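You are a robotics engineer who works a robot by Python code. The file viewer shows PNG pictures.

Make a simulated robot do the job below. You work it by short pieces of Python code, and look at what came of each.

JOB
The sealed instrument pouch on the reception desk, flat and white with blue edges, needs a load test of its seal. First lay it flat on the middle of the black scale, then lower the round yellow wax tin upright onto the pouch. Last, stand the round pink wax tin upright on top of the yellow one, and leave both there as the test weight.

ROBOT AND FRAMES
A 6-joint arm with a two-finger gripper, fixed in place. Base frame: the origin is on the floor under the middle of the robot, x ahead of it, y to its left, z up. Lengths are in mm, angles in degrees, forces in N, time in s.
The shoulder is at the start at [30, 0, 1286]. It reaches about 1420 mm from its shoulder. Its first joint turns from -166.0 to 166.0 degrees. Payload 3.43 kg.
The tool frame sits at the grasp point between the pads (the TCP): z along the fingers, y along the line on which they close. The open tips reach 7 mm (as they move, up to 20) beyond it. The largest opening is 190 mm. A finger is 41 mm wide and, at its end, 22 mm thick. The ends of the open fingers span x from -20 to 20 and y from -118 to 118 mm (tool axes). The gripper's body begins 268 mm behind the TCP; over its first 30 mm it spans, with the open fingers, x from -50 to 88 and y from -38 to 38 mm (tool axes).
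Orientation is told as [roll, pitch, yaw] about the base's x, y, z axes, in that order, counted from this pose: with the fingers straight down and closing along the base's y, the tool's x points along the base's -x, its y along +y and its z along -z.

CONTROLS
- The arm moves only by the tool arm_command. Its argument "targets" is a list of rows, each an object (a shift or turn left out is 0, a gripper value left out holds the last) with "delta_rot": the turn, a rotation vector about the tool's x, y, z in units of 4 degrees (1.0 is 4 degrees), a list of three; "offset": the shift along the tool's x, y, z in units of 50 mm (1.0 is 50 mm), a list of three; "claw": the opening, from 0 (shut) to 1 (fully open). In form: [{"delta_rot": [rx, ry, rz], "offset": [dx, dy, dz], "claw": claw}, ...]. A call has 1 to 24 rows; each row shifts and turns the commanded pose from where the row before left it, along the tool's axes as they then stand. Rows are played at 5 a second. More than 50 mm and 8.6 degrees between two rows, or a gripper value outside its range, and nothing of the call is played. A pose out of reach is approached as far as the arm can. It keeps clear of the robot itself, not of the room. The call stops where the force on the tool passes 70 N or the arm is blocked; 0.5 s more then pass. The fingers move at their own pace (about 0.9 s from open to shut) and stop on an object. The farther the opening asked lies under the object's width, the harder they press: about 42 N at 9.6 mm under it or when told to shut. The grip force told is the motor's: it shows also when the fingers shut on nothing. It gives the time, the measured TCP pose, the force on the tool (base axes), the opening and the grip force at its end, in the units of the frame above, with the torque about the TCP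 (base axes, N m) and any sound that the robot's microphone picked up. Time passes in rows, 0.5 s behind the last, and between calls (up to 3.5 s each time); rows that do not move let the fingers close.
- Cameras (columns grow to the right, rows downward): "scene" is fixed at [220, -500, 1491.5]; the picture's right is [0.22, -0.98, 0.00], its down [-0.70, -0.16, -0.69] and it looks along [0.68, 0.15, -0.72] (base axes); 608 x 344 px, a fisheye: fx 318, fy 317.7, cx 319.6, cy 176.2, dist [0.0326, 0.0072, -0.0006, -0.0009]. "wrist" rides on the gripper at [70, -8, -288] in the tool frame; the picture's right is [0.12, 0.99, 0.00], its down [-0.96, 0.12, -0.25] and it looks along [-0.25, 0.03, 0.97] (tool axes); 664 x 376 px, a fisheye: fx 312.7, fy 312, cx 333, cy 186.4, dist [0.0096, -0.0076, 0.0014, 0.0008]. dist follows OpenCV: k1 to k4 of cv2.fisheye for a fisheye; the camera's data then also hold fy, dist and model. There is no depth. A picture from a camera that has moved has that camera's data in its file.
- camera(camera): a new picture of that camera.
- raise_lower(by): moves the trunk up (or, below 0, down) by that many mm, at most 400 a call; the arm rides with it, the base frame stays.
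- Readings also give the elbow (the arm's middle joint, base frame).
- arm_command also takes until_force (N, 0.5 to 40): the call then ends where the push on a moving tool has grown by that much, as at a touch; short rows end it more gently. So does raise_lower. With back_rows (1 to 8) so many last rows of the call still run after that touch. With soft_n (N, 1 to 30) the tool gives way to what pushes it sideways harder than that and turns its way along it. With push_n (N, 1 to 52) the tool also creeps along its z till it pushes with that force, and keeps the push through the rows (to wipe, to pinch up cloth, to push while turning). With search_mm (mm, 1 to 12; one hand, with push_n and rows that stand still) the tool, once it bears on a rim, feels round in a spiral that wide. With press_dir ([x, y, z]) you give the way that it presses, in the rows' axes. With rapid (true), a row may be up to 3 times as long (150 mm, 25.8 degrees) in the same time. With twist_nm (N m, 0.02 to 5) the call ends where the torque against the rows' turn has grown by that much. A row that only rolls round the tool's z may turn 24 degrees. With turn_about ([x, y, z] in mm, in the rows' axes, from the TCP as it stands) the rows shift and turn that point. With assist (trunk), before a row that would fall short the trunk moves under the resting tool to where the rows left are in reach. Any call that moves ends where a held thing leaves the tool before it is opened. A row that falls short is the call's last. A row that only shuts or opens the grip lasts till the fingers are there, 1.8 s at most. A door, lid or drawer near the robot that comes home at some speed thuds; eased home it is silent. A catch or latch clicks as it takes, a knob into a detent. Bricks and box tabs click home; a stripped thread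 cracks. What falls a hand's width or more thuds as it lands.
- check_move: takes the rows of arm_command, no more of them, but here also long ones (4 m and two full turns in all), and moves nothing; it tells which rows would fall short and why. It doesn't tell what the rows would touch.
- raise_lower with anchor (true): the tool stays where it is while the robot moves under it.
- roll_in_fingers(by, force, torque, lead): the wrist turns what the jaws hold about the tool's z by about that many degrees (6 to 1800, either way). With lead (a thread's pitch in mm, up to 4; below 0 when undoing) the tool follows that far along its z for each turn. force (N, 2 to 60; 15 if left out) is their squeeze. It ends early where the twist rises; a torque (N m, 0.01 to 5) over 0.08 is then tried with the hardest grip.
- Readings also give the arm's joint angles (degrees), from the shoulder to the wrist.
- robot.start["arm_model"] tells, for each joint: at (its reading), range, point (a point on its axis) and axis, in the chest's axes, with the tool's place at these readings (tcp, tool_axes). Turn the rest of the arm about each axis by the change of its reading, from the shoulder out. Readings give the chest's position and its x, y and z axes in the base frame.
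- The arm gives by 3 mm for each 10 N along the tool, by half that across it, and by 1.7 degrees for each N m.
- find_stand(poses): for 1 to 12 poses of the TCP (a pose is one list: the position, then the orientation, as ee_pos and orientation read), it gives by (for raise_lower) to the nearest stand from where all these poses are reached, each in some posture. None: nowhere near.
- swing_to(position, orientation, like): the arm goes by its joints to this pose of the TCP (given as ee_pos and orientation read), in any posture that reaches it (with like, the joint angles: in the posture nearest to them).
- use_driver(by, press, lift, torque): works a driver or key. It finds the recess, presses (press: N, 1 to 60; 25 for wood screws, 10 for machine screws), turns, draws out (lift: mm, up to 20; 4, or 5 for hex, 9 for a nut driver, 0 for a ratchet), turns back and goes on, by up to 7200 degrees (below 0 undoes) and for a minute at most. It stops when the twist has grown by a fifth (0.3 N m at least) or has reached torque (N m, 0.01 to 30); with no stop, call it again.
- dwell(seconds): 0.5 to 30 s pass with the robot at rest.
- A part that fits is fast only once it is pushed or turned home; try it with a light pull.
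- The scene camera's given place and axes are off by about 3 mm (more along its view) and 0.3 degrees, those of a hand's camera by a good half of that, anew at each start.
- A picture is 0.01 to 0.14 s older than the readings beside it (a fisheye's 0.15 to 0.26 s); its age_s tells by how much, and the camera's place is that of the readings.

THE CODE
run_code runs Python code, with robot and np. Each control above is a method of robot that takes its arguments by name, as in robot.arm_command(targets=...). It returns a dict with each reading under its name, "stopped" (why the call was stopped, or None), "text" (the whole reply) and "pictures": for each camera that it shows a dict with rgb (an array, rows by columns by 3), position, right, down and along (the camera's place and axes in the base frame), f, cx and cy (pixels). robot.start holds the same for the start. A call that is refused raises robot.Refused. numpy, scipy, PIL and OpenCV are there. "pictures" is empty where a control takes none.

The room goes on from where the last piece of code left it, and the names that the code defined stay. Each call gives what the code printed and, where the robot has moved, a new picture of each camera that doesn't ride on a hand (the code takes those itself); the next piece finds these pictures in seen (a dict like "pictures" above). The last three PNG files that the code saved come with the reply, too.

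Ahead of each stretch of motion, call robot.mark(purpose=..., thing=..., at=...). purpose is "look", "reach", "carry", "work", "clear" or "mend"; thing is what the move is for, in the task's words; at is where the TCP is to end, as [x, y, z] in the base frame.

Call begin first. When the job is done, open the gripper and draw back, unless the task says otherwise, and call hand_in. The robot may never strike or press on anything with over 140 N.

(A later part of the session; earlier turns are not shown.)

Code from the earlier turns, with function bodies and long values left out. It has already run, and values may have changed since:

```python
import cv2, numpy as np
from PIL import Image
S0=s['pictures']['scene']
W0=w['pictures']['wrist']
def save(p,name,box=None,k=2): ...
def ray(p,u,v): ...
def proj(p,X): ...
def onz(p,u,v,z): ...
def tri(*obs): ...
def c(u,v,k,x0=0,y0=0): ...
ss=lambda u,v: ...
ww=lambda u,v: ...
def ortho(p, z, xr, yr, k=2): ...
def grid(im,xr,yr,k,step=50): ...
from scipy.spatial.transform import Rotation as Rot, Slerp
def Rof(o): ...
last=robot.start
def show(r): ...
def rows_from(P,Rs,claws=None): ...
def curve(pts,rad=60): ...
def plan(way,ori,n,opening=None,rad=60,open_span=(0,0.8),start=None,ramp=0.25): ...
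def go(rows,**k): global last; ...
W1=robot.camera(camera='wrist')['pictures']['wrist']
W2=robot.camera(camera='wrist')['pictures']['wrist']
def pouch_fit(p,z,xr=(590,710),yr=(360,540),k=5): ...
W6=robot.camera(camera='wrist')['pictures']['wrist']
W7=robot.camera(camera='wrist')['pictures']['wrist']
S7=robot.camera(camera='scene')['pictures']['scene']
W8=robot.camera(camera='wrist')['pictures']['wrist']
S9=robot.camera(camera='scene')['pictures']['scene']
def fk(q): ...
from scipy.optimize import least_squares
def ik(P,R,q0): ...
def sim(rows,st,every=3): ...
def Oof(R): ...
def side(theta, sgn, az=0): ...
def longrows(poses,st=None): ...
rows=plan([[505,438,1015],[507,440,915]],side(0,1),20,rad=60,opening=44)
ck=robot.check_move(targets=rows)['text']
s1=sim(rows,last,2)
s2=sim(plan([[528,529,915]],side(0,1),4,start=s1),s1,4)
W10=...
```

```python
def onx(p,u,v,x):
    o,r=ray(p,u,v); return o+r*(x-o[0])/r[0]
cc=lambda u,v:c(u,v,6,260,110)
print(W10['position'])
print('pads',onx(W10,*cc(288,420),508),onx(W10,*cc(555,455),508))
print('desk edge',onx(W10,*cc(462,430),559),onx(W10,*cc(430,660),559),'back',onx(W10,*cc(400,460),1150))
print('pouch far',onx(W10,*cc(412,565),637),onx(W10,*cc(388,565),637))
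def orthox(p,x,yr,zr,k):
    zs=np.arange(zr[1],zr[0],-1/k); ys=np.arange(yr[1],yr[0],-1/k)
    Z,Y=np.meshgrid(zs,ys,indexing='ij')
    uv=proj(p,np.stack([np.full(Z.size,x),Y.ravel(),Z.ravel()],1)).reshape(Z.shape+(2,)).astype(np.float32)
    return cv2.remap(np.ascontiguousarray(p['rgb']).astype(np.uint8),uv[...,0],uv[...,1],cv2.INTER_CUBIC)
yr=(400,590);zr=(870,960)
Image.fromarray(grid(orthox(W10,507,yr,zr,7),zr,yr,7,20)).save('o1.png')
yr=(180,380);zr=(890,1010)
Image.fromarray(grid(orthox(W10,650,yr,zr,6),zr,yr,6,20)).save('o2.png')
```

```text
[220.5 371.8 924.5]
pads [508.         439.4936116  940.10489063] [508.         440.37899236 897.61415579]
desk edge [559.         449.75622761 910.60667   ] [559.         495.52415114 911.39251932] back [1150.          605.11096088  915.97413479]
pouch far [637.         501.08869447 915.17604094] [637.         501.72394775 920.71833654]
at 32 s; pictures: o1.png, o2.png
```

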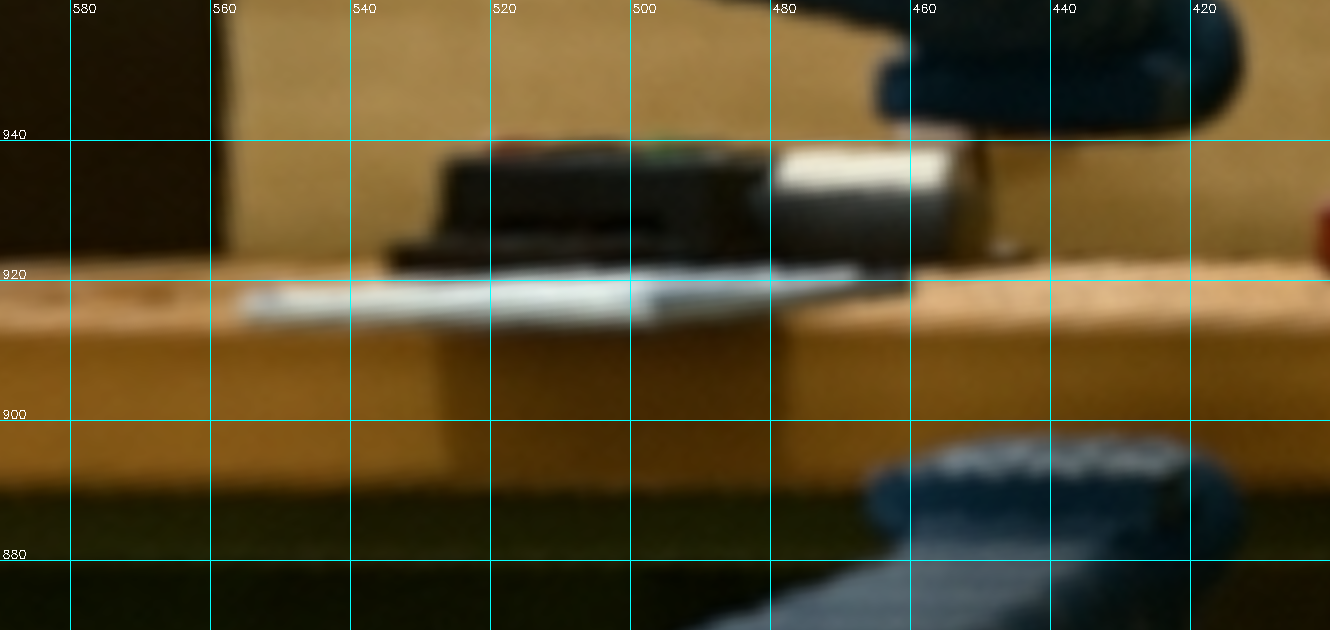

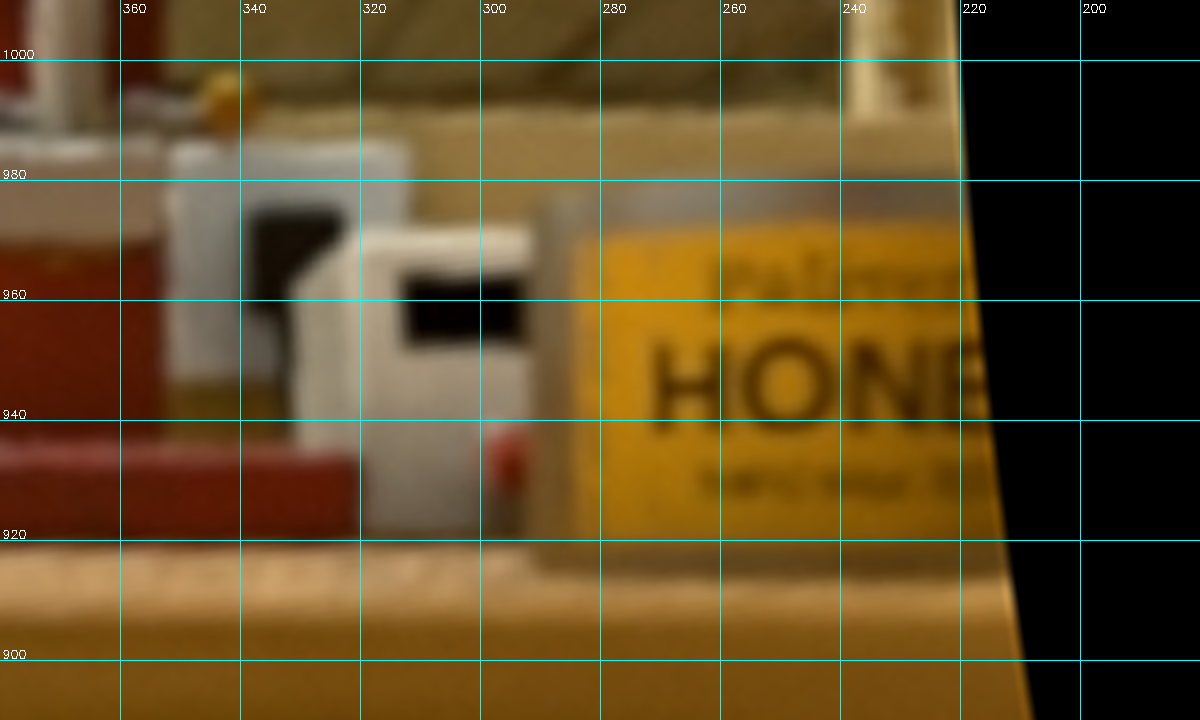

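```python
st={'ee_pos':[508,441.5,914.5],'orientation':side(0,1),'opening':44}
rows=plan([[522,475,913],[528.5,528.5,912.7]],side(0,1),6,start=st,rad=25,opening=30,open_span=(0.5,1))
r=go(rows)
W11=robot.camera(camera='wrist')['pictures']['wrist']; S11=robot.camera(camera='scene')['pictures']['scene']
save(S11,'s.png',(0,110,140,230),8)
yr=(460,600);zr=(870,960)
Image.fromarray(grid(orthox(W11,528,yr,zr,8),zr,yr,8,20)).save('o1.png'); print(W11['position'])
```

```text
max step 19.3 0.0
{'clock': 34.0, 'ee_pos': [528.2, 526.2, 912.8], 'orientation': [-90.3, 0.2, 89.6], 'ft_force': [0.6, 0.0, -1.1], 'ft_torque': [-0.01, 0.02, 0.02], 'opening': 30.3, 'finger_force': 0.2, 'joint angles': [-81.1, 79.6, 0.0, 110.7, -98.3, 91.8, 100.0], 'stopped': None}
[239.8 459.  921.4]
at 34 s; pictures: scene, s.png, o1.png
```

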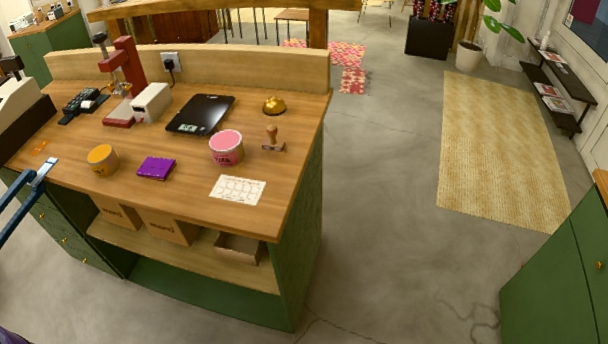

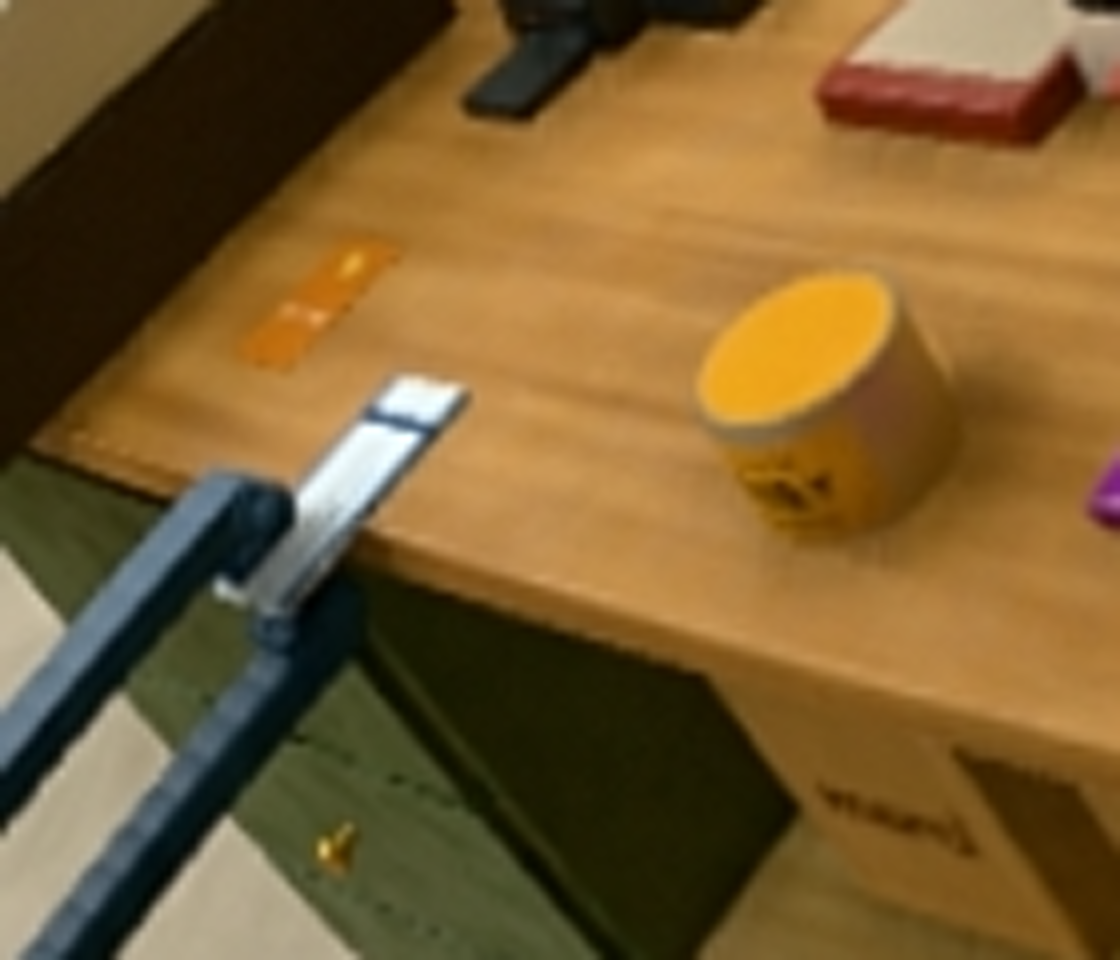

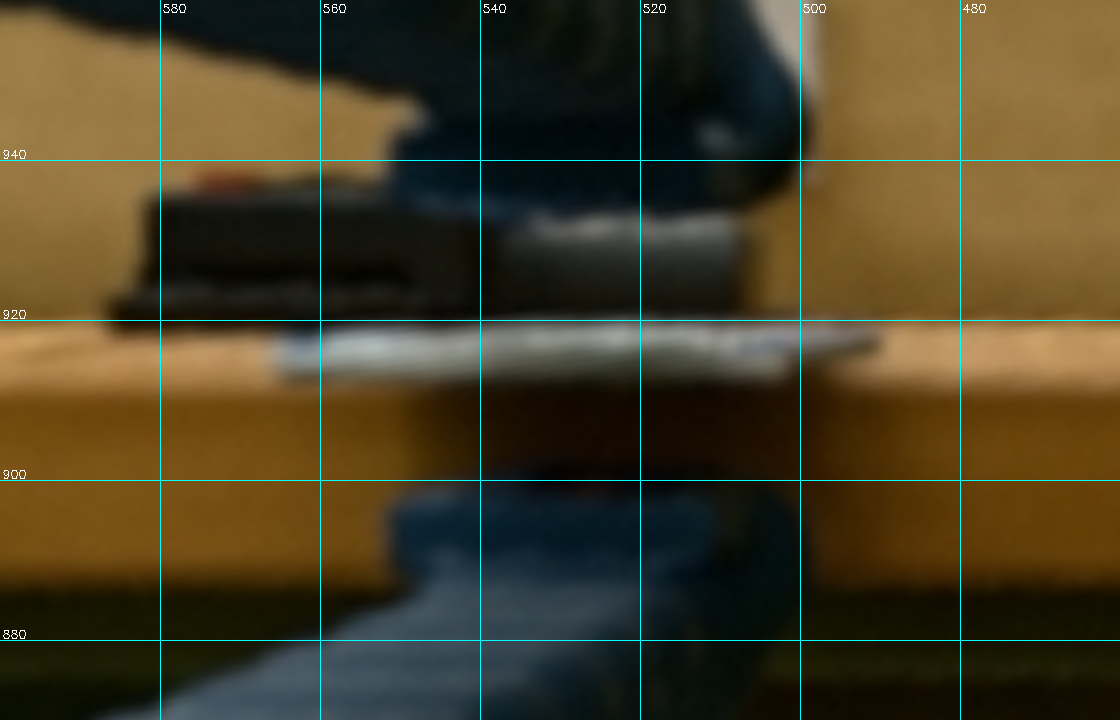

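```python
r=go([{'offset':[-1/50,0.5/50,0],'claw':20/190},{'offset':[0,0.5/50,0],'claw':12/190},{'claw':0.0},{'claw':0.0}])
W12=robot.camera(camera='wrist')['pictures']['wrist']; S12=robot.camera(camera='scene')['pictures']['scene']
save(S12,'s.png',(0,110,140,230),8)
Image.fromarray(grid(orthox(W12,528,yr,zr,8),zr,yr,8,20)).save('o1.png')
# scale's place from the scene camera, corrected by the pouch's known place
print(pouch_fit(S9,915,xr=(490,680),yr=(470,600)),pouch_fit(S0,915))
print([onz(*ss(u,v),930).round(1) for u,v in [(655,360),(830,385),(947,225),(785,212)]])
```

```text
{'clock': 35.3, 'ee_pos': [528.6, 528.9, 913.2], 'orientation': [-90.2, -0.1, 90.1], 'ft_force': [1.0, -0.1, 0.5], 'ft_torque': [0.01, -0.03, 0.01], 'opening': 4.6, 'finger_force': 39.4, 'joint angles': [-81.0, 79.6, 0.0, 110.9, -98.9, 91.8, 100.5], 'stopped': None}
mean force [-0.43, -0.27, 0.3]
[579.08 538.91  64.15 134.9   86.08] [656.4  458.46  62.43 133.36   1.23]
[array([836.8, 144.2, 930. ]), array([834.5, -21.7, 930. ]), array([1056.5,  -17.8,  930. ]), array([1056.6,  147.6,  930. ])]
at 35 s; pictures: scene, s.png, o1.png
```

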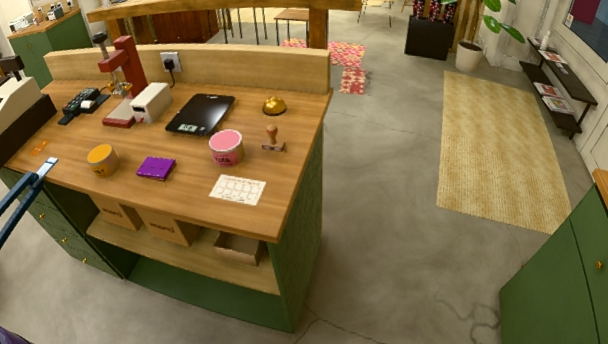

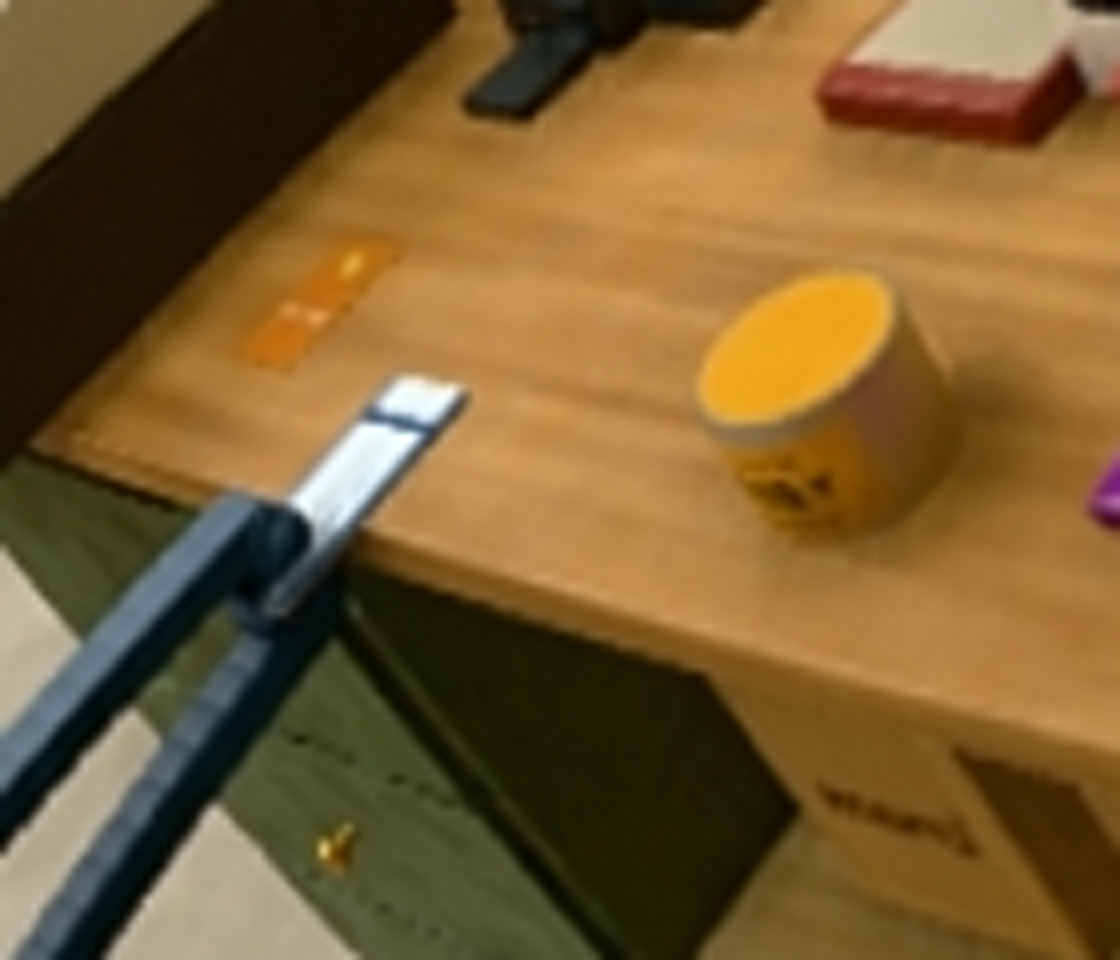

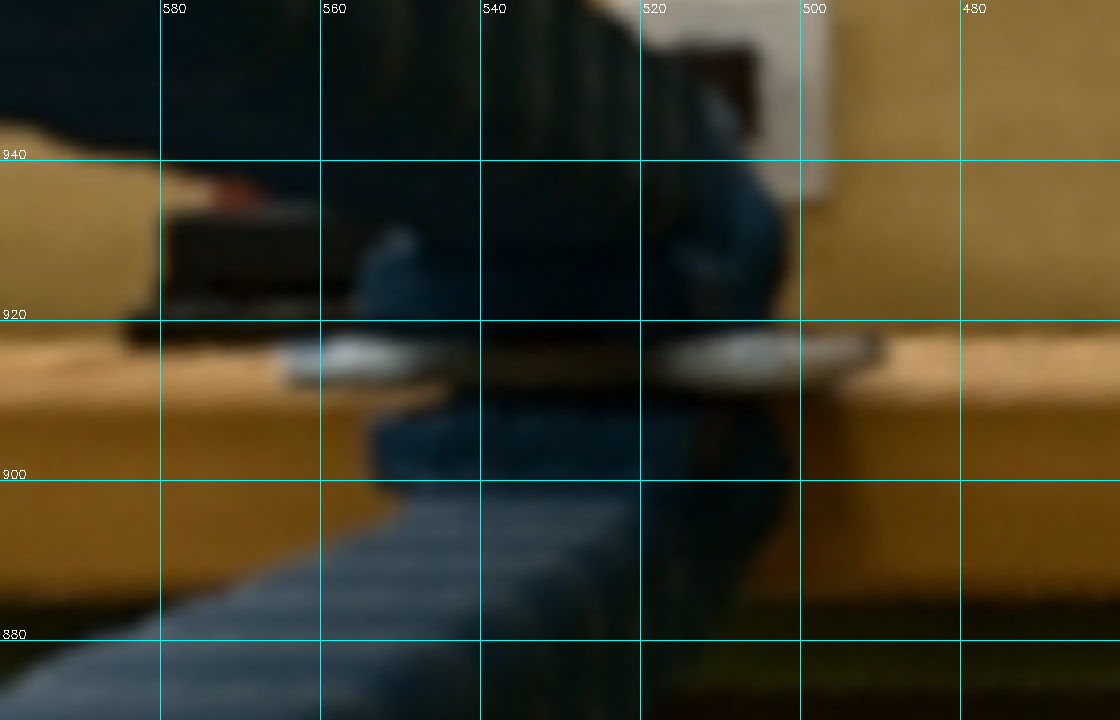

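```python
st={'ee_pos':[528.5,529,912.5],'orientation':side(0,1),'opening':4.6,'joint angles':last['joint angles']}
rows=plan([[531,529,1040],[790,190,1040],[902,63,982]],side(16,1,-7),24,start=st,rad=70)
ck=robot.check_move(targets=rows)['text']; print(ck); sim(rows,st,3)
if 'every row' in ck:
    robot.mark(purpose='carry',thing='instrument pouch',at=[902,63,961])
    go(rows)
    W13=robot.camera(camera='wrist')['pictures']['wrist']; S13=robot.camera(camera='scene')['pictures']['scene']
    save(S13,'s.png',(130,60,270,175),8); save(W13,'w.png',None,2); save(W13,'w2.png',(250,90,450,270),5)
```

```text
max step 39.2 1.0
every row is in reach
2 [529. 529. 942.] [-81.  76.  -0. 113. -99.  91.  99.] wrist [114. 531. 947.]
5 [ 543.  513. 1025.] [ -79.   66.   -0.  121. -100.   88.   97.] wrist [ 128.  522. 1044.]
8 [ 612.  423. 1040.] [ -69.   63.   -0.  131. -109.   89.  103.] wrist [ 199.  439. 1079.]
11 [ 684.  329. 1040.] [ -56.   61.   -0.  137. -122.   92.  106.] wrist [ 273.  354. 1098.]
14 [ 755.  236. 1040.] [ -40.   59.   -0.  139. -136.   93.  103.] wrist [ 349.  269. 1117.]
17 [ 828.  146. 1020.] [ -25.   59.   -0.  137. -150.   90.   98.] wrist [ 427.  187. 1116.]
20 [884.  84. 992.] [ -16.   60.   -0.  131. -158.   85.   94.] wrist [ 486.  131. 1101.]
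23 [902.  63. 982.] [ -13.   60.   -0.  129. -160.   83.   93.] wrist [ 506.  112. 1096.]
{'clock': 41.3, 'ee_pos': [900.6, 62.3, 983.6], 'orientation': [-74.2, -0.1, 82.8], 'ft_force': [0.0, -0.6, -0.9], 'ft_torque': [-0.04, 0.0, 0.04], 'opening': 4.6, 'finger_force': 39.9, 'joint angles': [-13.3, 60.3, 0.0, 129.7, -160.2, 83.7, 93.6], 'stopped': None}
at 41 s; pictures: scene, s.png, w.png, w2.png
```

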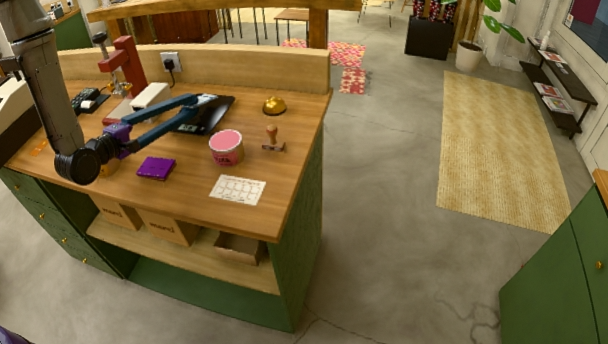

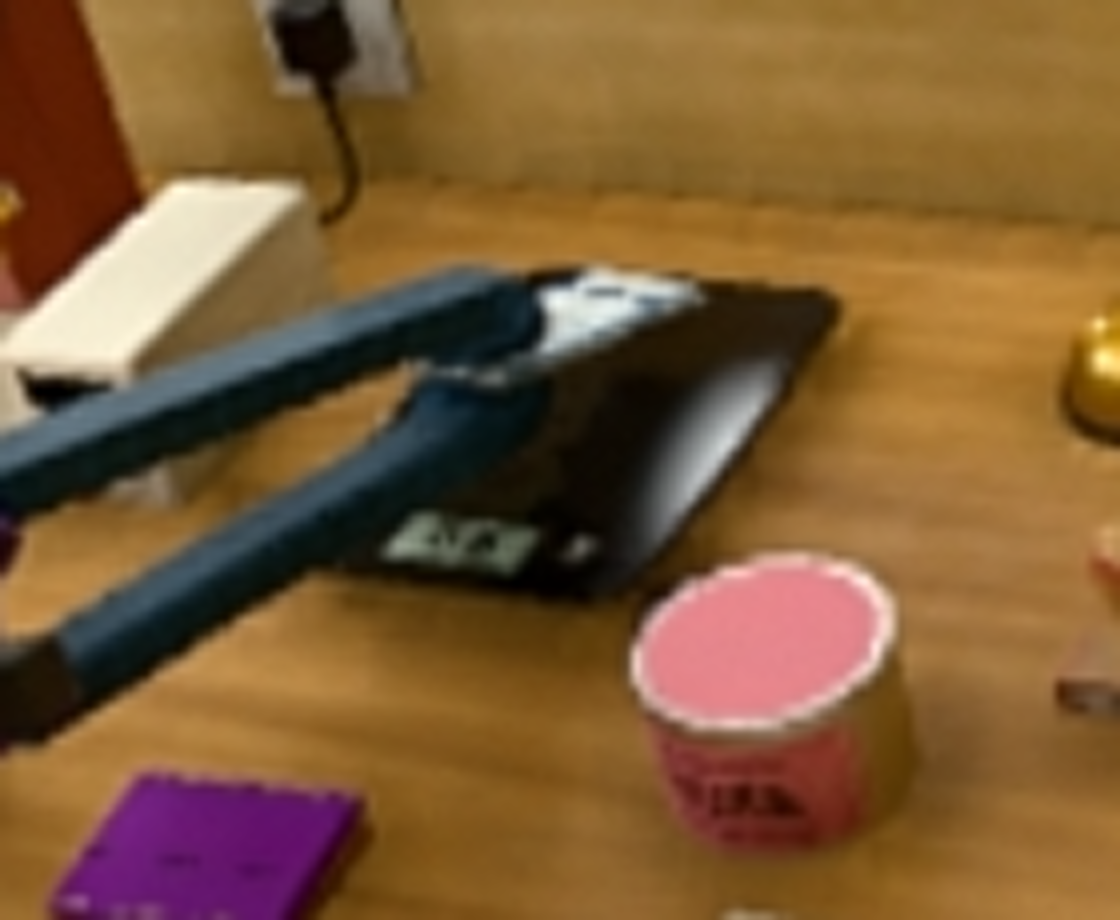

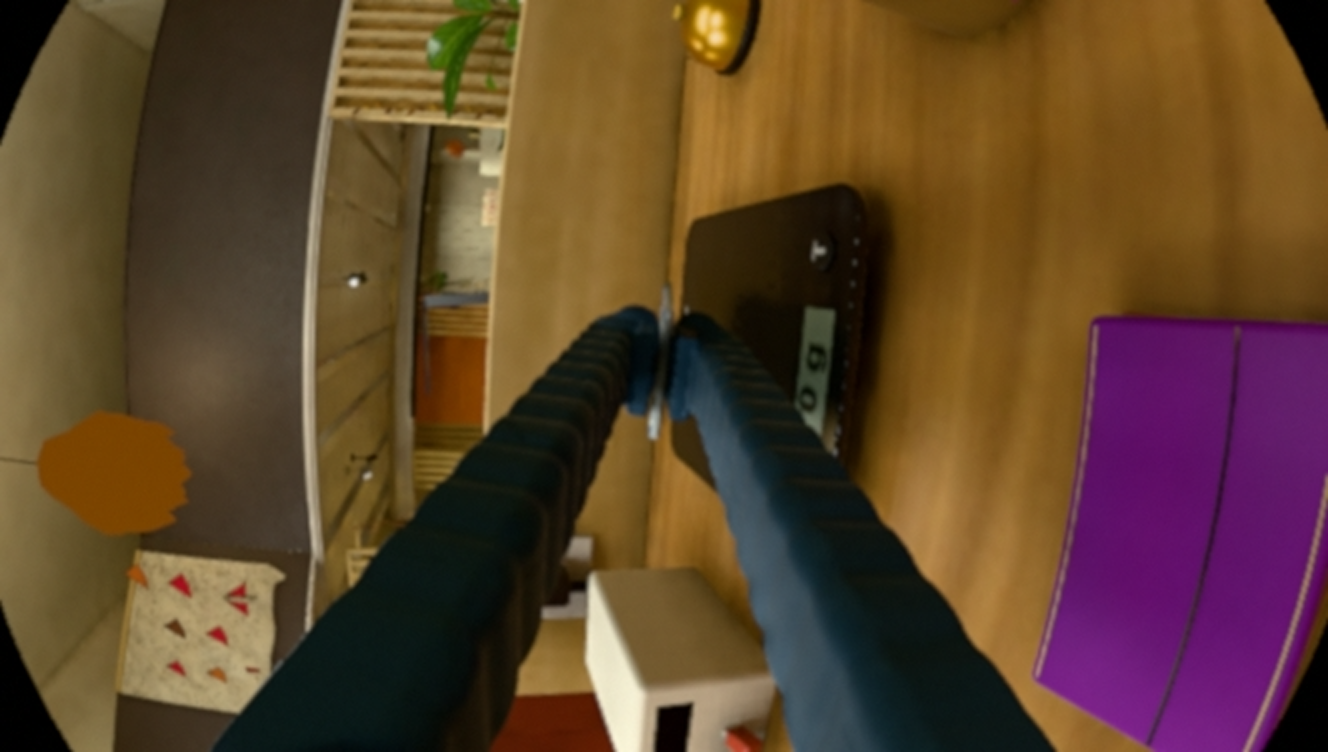

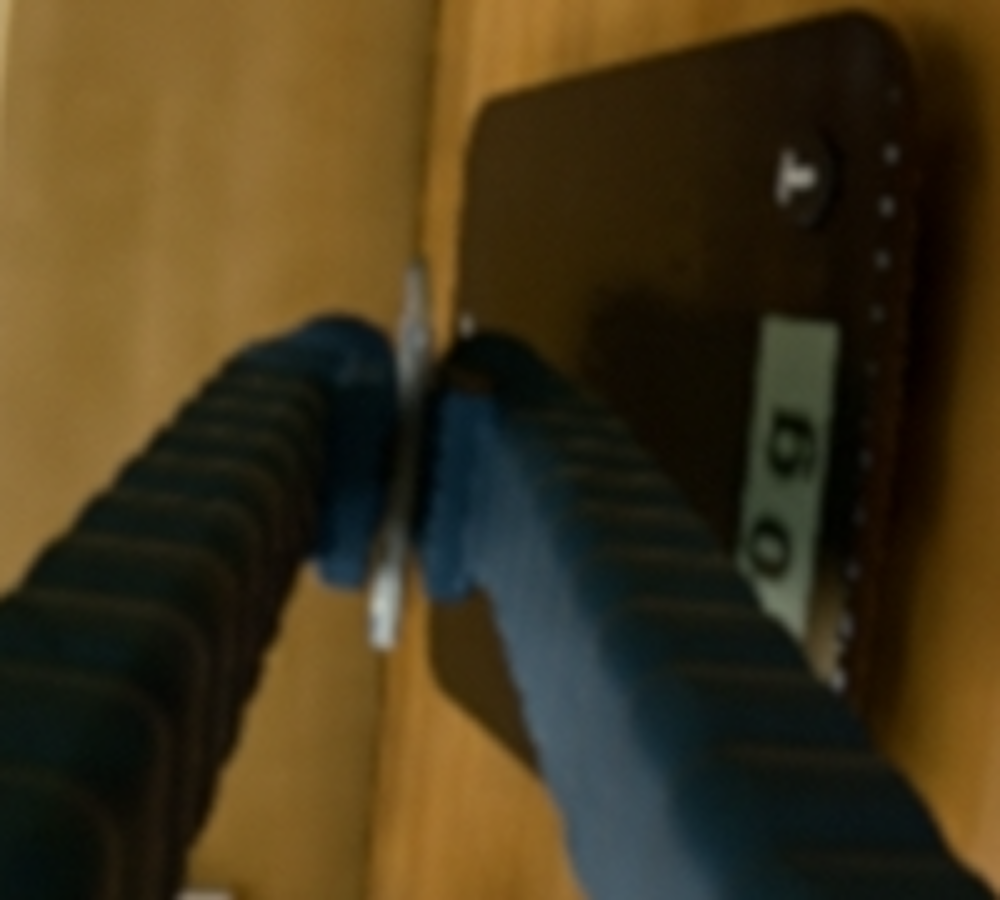

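```python
# small bundle adjustment of the two cameras' mounting errors
def wfix(p,e):
    q=dict(p); A=np.array([p['right'],p['down'],p['along']]).T
    q['position']=p['position']+A@e[:3]; B=A@Rot.from_rotvec(e[3:],degrees=True).as_matrix()
    q['right'],q['down'],q['along']=B.T; return q
def po(p,x,y,z): return tuple(proj(p,[x,y,z])[0])
c13=lambda u,v:c(u,v,5,250,90); cs=lambda u,v:c(u,v,10,150,80)
obs={ # name: (z known or None, [(kind,pic,u,v)])
 'p0':(914.5,[('s',S0,*po(S0,656.4,458.5,915)),('w',W0,*po(W0,649.1,445.9,915)),('w',W1,*po(W1,646.5,453.3,915)),('w',W2,*po(W2,646.7,453.7,915))]),
 'p1':(914.5,[('s',S7,*po(S7,583.6,538.9,915)),('w',W6,*po(W6,578,526.3,913)),('w',W7,*po(W7,575,527.2,913)),('w',W8,*po(W8,575.5,527.2,913))]),
 'T':(None,[('s',S0,*cs(526,486)),('w',W13,*c13(795,177)),('w',W0,*po(W0,872,-20,917))]),
 'd1':(None,[('s',S0,*cs(437,517)),('w',W13,*c13(839,322))]),
 'd2':(None,[('s',S0,*cs(478,458)),('w',W13,*c13(763,316))]),
}
for n,a,b in [('card nr',(1025,660),(41,432)),('card nl',(836,624),(89,446)),('card fl',(885,537),(100,498)),('card fr',(1063,568),(50,481)),('orange nl',(118,458),(736,563)),('orange fr',(198,405),(675,625))]:
    obs[n]=(911,[('s',*ss(*a)),('w',*ww(*b))])
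names=list(obs)
def res(x):
    es,ew=x[:6],x[6:12]; r=[es/[3,3,5,.3,.3,.3],ew/[2,2,3,.2,.2,.2]]
    for i,n in enumerate(names):
        X=x[12+3*i:15+3*i]; z,ol=obs[n]
        if z: r.append([(X[2]-z)/1.0])
        for k,p,u,v in ol: r.append((proj(wfix(p,es if k=='s' else ew),X)[0]-[u,v])/(0.6 if k=='s' else 1.0))
        if n=='p1': r.append([(X[1]-529.2)/0.7])
    return np.concatenate(r)
x0=np.r_[np.zeros(12),np.concatenate([tri(*[o[1:] for o in obs[n][1]])[0] for n in names])]
so=least_squares(res,x0); ES,EW=so.x[:6],so.x[6:12]
print(ES.round(2),EW.round(2),np.sqrt(np.mean(so.fun**2)))
for i,n in enumerate(names): print(n,so.x[12+3*i:15+3*i].round(1))
zs=so.x[12+3*3+2]/2+so.x[12+3*4+2]/2
xr=(800,1100);yr=(-60,180)
a=grid(ortho(wfix(S0,ES),zs,xr,yr,2.5),xr,yr,2.5,50);b=grid(ortho(wfix(W13,EW),zs,xr,yr,2.5),xr,yr,2.5,50)
Image.fromarray(np.hstack([a,b])).save('o1.png')
```

```text
[ 0.82  1.6  -1.02 -0.2   0.04 -0.05] [ 1.44  2.19  1.73 -0.01  0.18 -0.01] 0.3364284106948861
p0 [649.6 451.2 914.6]
p1 [577.  529.5 914.5]
T [855.1   4.6 933.3]
d1 [838.9  28.5 931.9]
d2 [866.2  28.9 931.3]
card nr [ 635.6 -253.   911. ]
card nl [ 633.4 -126.1  911. ]
card fl [ 709.8 -125.1  911. ]
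card fr [ 710.6 -250.9  911.2]
orange nl [630.4 704.9 910.8]
orange fr [713.  655.1 911.1]
at 41 s; pictures: o1.png
```

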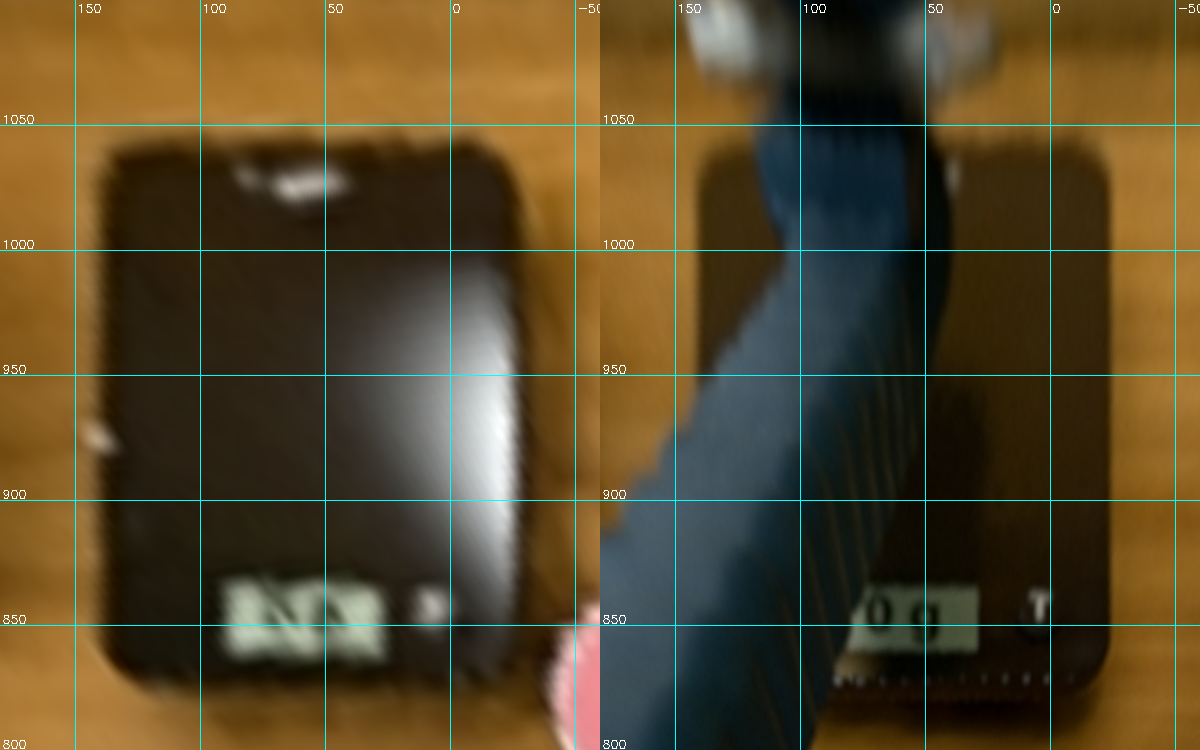

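```python
AZ=-7; F=np.array([1004,50.5,931.5])
def axes(th): R=Rof(side(th,1,AZ)); return R[:,2],R[:,1]
zt,yt=axes(36); TA=F-109.5*zt-2.3*yt; print(TA)
st={'ee_pos':[901,62.5,983],'orientation':side(16,1,AZ),'opening':4.6,'joint angles':last['joint angles']}
rows=plan([TA+[-5,0.6,4],TA],side(36,1,AZ),8,start=st,rad=8,ramp=0.35)
ck=robot.check_move(targets=rows)['text']; print(ck); sim(rows,st,2)
if 'every row' in ck:
    robot.mark(purpose='carry',thing='instrument pouch',at=TA.round().tolist())
    go(rows)
    W14=robot.camera(camera='wrist')['pictures']['wrist']; S14=robot.camera(camera='scene')['pictures']['scene']
    save(S14,'s.png',(130,60,270,175),8); save(W14,'w2.png',(250,90,480,270),5)
```

```text
[917.41478505  61.1313276  997.72322421]
max step 5.0 3.8
every row is in reach
1 [903.  62. 986.] [ -13.   58.    0.  130. -161.   78.   93.] wrist [ 513.  110. 1119.]
3 [908.  62. 994.] [ -12.   51.    0.  129. -161.   64.   90.] wrist [ 537.  108. 1176.]
5 [ 914.   61. 1000.] [ -11.   46.    0.  125. -160.   49.   87.] wrist [ 570.  104. 1227.]
7 [917.  61. 998.] [ -10.   45.    0.  124. -159.   44.   85.] wrist [ 584.  102. 1242.]
{'clock': 43.2, 'ee_pos': [917.7, 60.5, 996.8], 'orientation': [-54.0, 0.1, 82.8], 'ft_force': [0.2, 0.3, -0.4], 'ft_torque': [-0.02, 0.05, 0.0], 'opening': 4.6, 'finger_force': 39.6, 'joint angles': [-10.6, 45.1, 0.0, 123.8, -158.9, 43.6, 84.9], 'stopped': None}
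at 43 s; pictures: scene, s.png, w2.png
```

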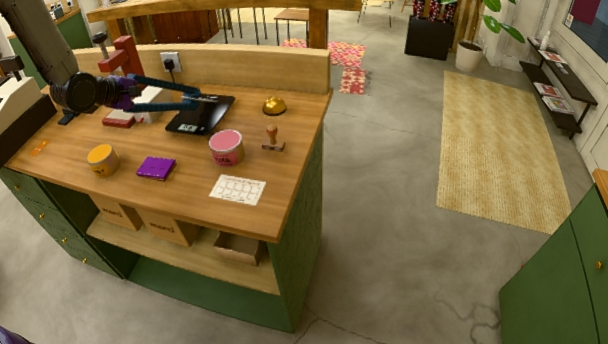

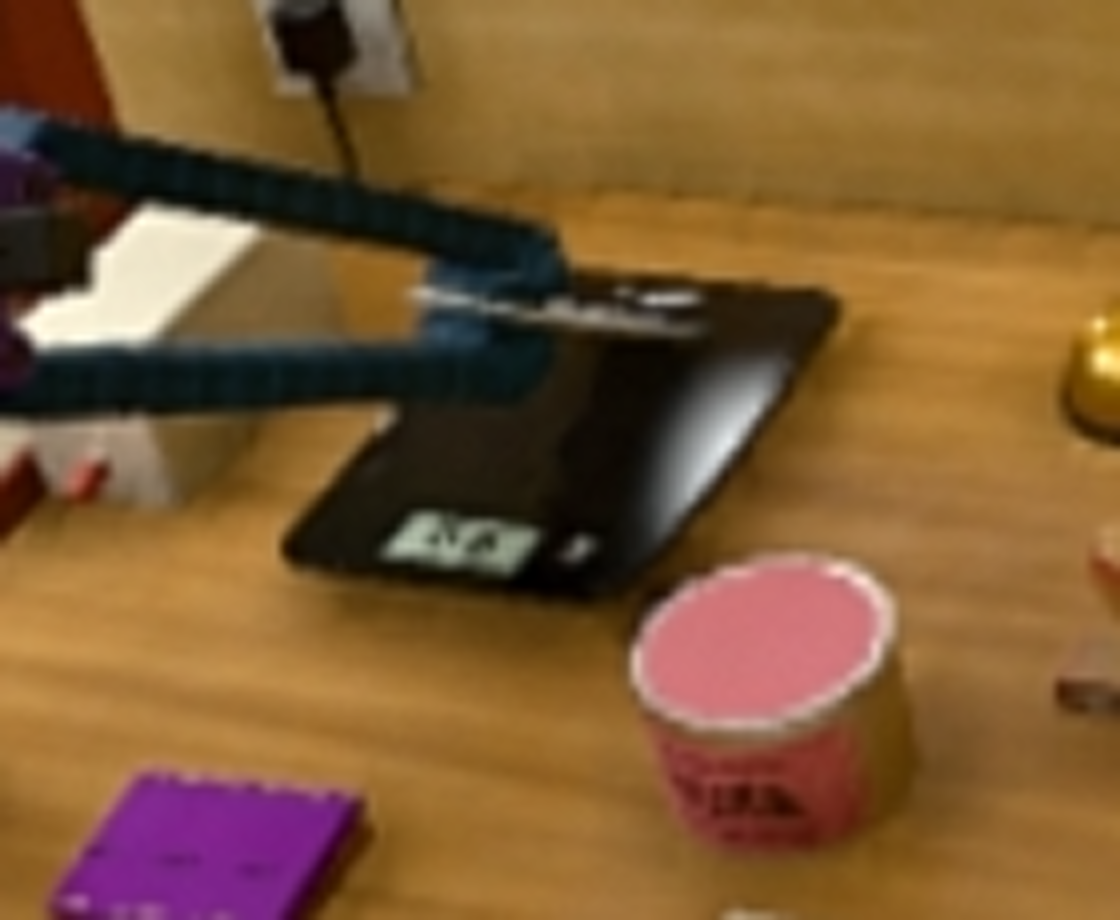

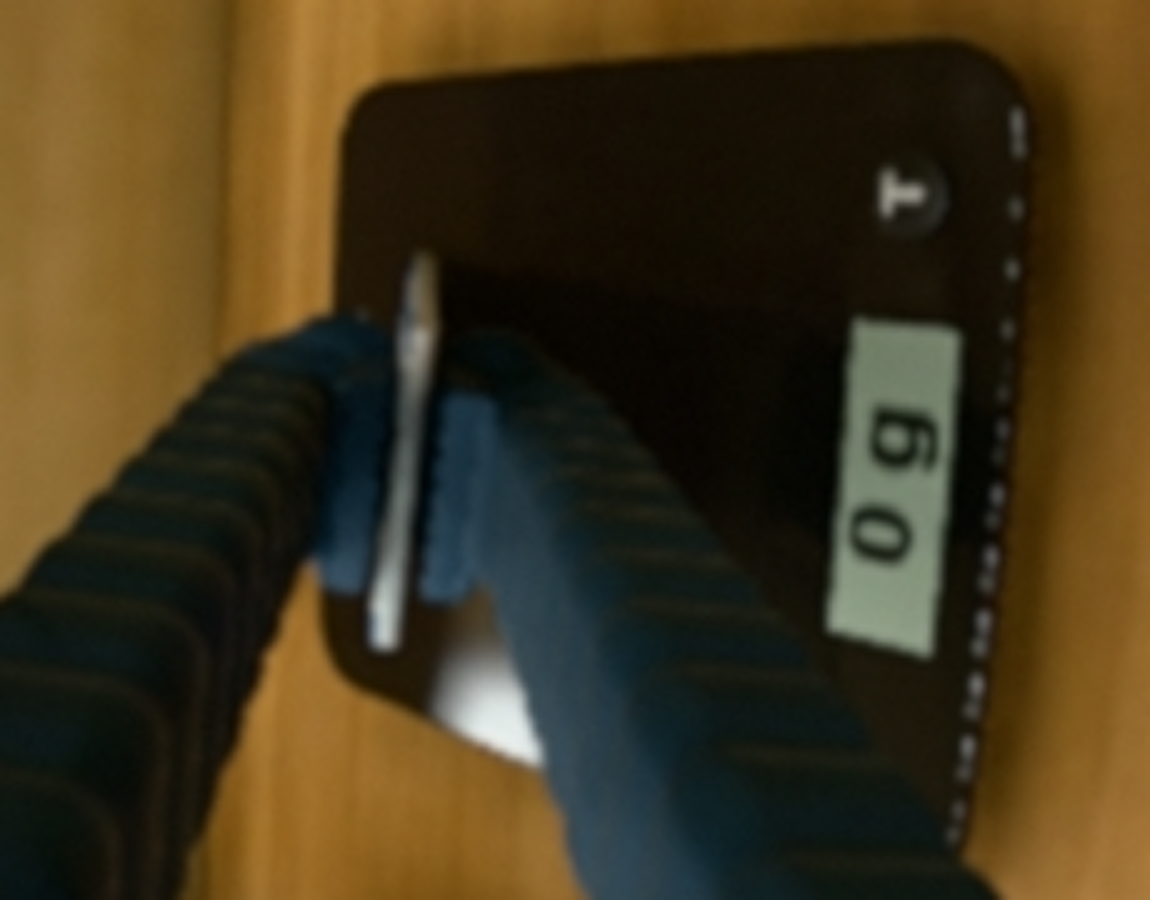

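```python
print(tri((wfix(S14,ES),*c(708,333,8,130,60)),(wfix(W14,EW),*c(424,252,5,250,90))))
Rn=Rof(side(36,1,AZ)); dn=(Rn.T@np.array([0,0,-2.])/50).tolist()
robot.mark(purpose='clear',thing='instrument pouch',at=[850,69,968])
rows=[{'offset':dn},{'claw':16/190},{'offset':[0,0,-8/50]},{'offset':[0,0,-14/50]}]
go(rows)
W15=robot.camera(camera='wrist')['pictures']['wrist']; S15=robot.camera(camera='scene')['pictures']['scene']
save(S15,'s.png',(130,60,270,175),8); save(W15,'w2.png',(250,90,480,270),5)
```

```text
(array([997.1,  21. , 936.3]), [0.0, 0.0])
{'clock': 44.5, 'ee_pos': [900.0, 63.6, 1006.9], 'orientation': [-53.9, 0.1, 83.0], 'ft_force': [-0.1, 0.3, 0.1], 'ft_torque': [0.01, 0.02, -0.02], 'opening': 15.8, 'finger_force': 0.1, 'joint angles': [-11.2, 43.5, 0.0, 126.3, -158.6, 44.4, 85.3], 'stopped': None}
at 45 s; pictures: scene, s.png, w2.png
```

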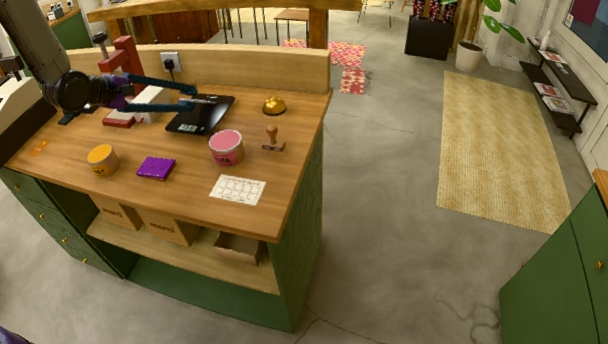

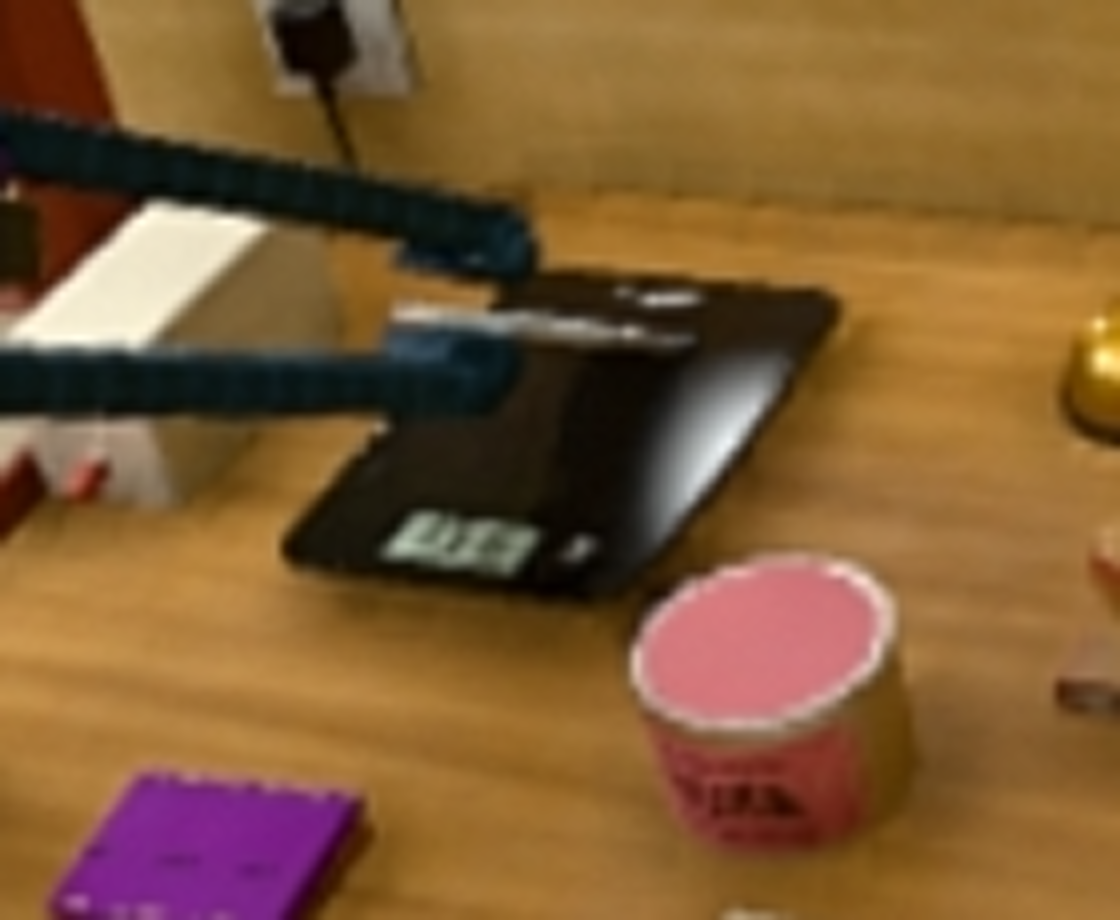

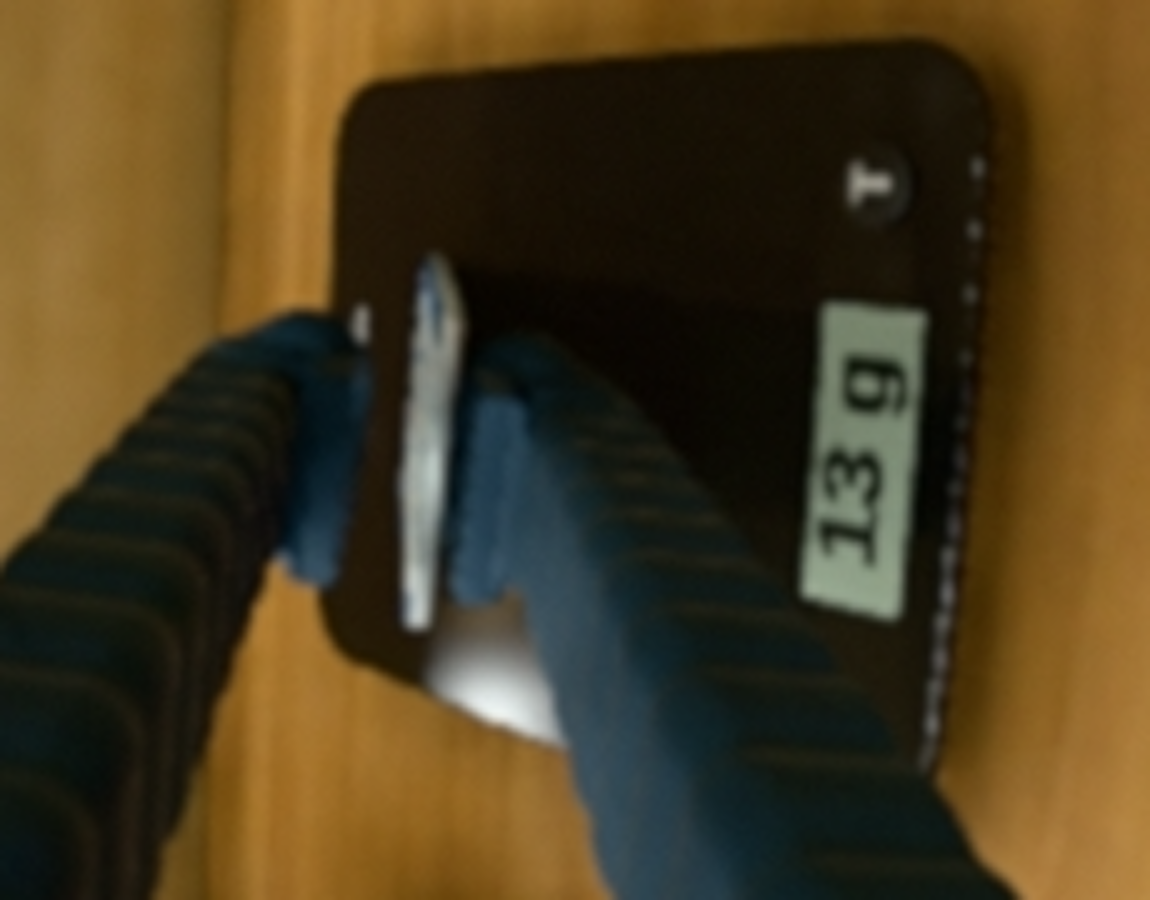

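```python
print(tri((wfix(S15,ES),*c(695,341,8,130,60)),(wfix(W15,EW),*c(435,255,5,250,90))),tri((wfix(S15,ES),*c(393,313,8,130,60)),(wfix(W15,EW),*c(415,630,5,250,90))))
d=np.array([np.cos(np.radians(AZ)),np.sin(np.radians(AZ)),0]); up=np.array([0,0,1.])
def pose_at(f,back=0):
    th=36+14*f; w=16+29*f; ph=np.radians(35.7-17.7*f)
    N=np.array([992,52,931.])+10*f*d+131*(-np.cos(ph)*d+np.sin(ph)*up)-back*d
    zt,yt=axes(th); return N+12*zt-w/2*yt,Rof(side(th,1,AZ)),w
seq=[pose_at(f) for f in (0,.08,.24,.42,.6,.78,.92)]+[pose_at(1,b) for b in (1,6,13,20,27,34,40)]
print(seq[0][0],seq[7][0],seq[-1][0])
rows=rows_from([s[0] for s in seq],[s[1] for s in seq],[s[2] for s in seq])
ck=robot.check_move(targets=rows)['text']; print(ck); sim(rows,last,2)
if 'every row' in ck:
    robot.mark(purpose='clear',thing='instrument pouch',at=seq[-1][0].round().tolist())
    go(rows)
    W16=robot.camera(camera='wrist')['pictures']['wrist']; S16=robot.camera(camera='scene')['pictures']['scene']
    save(S16,'s.png',(130,60,270,175),8); save(W16,'w2.png',(230,90,460,270),5); print(last['text'])
```

```text
(array([992.4,  25.9, 933. ]), [1.6, 1.6]) (array([ 899.2,   98. , 1002.8]), [0.2, 0.2])
[ 900.71309267   63.20862283 1006.86261162] [902.03665666  63.04610961 976.75141416] [863.32735674  67.799014   976.75141416]
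every row is in reach
1 [ 899.   64. 1001.] [ -11.   43.   -0.  124. -158.   38.   84.] wrist [ 581.  103. 1264.]
3 [900.  64. 990.] [ -10.   42.   -0.  121. -155.   30.   80.] wrist [ 606.  100. 1281.]
5 [902.  63. 980.] [  -9.   42.   -0.  117. -150.   22.   74.] wrist [ 631.   97. 1293.]
7 [896.  64. 977.] [  -9.   42.   -0.  117. -149.   20.   73.] wrist [ 632.   97. 1295.]
9 [882.  66. 977.] [ -10.   41.   -0.  119. -150.   22.   75.] wrist [ 618.   99. 1295.]
11 [869.  67. 977.] [ -10.   41.   -0.  121. -151.   23.   76.] wrist [ 604.  100. 1295.]
12 [863.  68. 977.] [ -10.   40.   -0.  122. -151.   23.   77.] wrist [ 598.  101. 1295.]
{'clock': 47.5, 'ee_pos': [863.4, 66.7, 977.8], 'orientation': [-40.0, 0.0, 82.7], 'ft_force': [0.3, 0.1, -0.5], 'ft_torque': [0.01, 0.0, -0.02], 'opening': 46.1, 'finger_force': 0.1, 'joint angles': [-10.0, 40.1, 0.0, 122.2, -151.6, 23.7, 77.0], 'stopped': None}
clock: 47.5
ee_pos: [863.4, 66.7, 977.8]
orientation: [-40.0, 0.0, 82.7]
ft_force: [0.3, 0.1, -0.5]
ft_torque: [0.01, 0.0, -0.02]
opening: 46.1
finger_force: 0.1
joint angles: [-10.0, 40.1, 0.0, 122.2, -151.6, 23.7, 77.0]
elbow: [423.8, 70.4, 1694.5]
joints allow a turn about the tool's z of: [90.0, -250.0]
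trunk travel left (down, up): [-263.0, 177.0]
chest position: [1.0, -0.9, 1283.7]
chest axes: [[1.0, 0.0, -0.0008], [0.0, 1.0, 0.0], [0.0008, 0.0, 1.0]]
at 48 s; pictures: scene, s.png, w2.png
```

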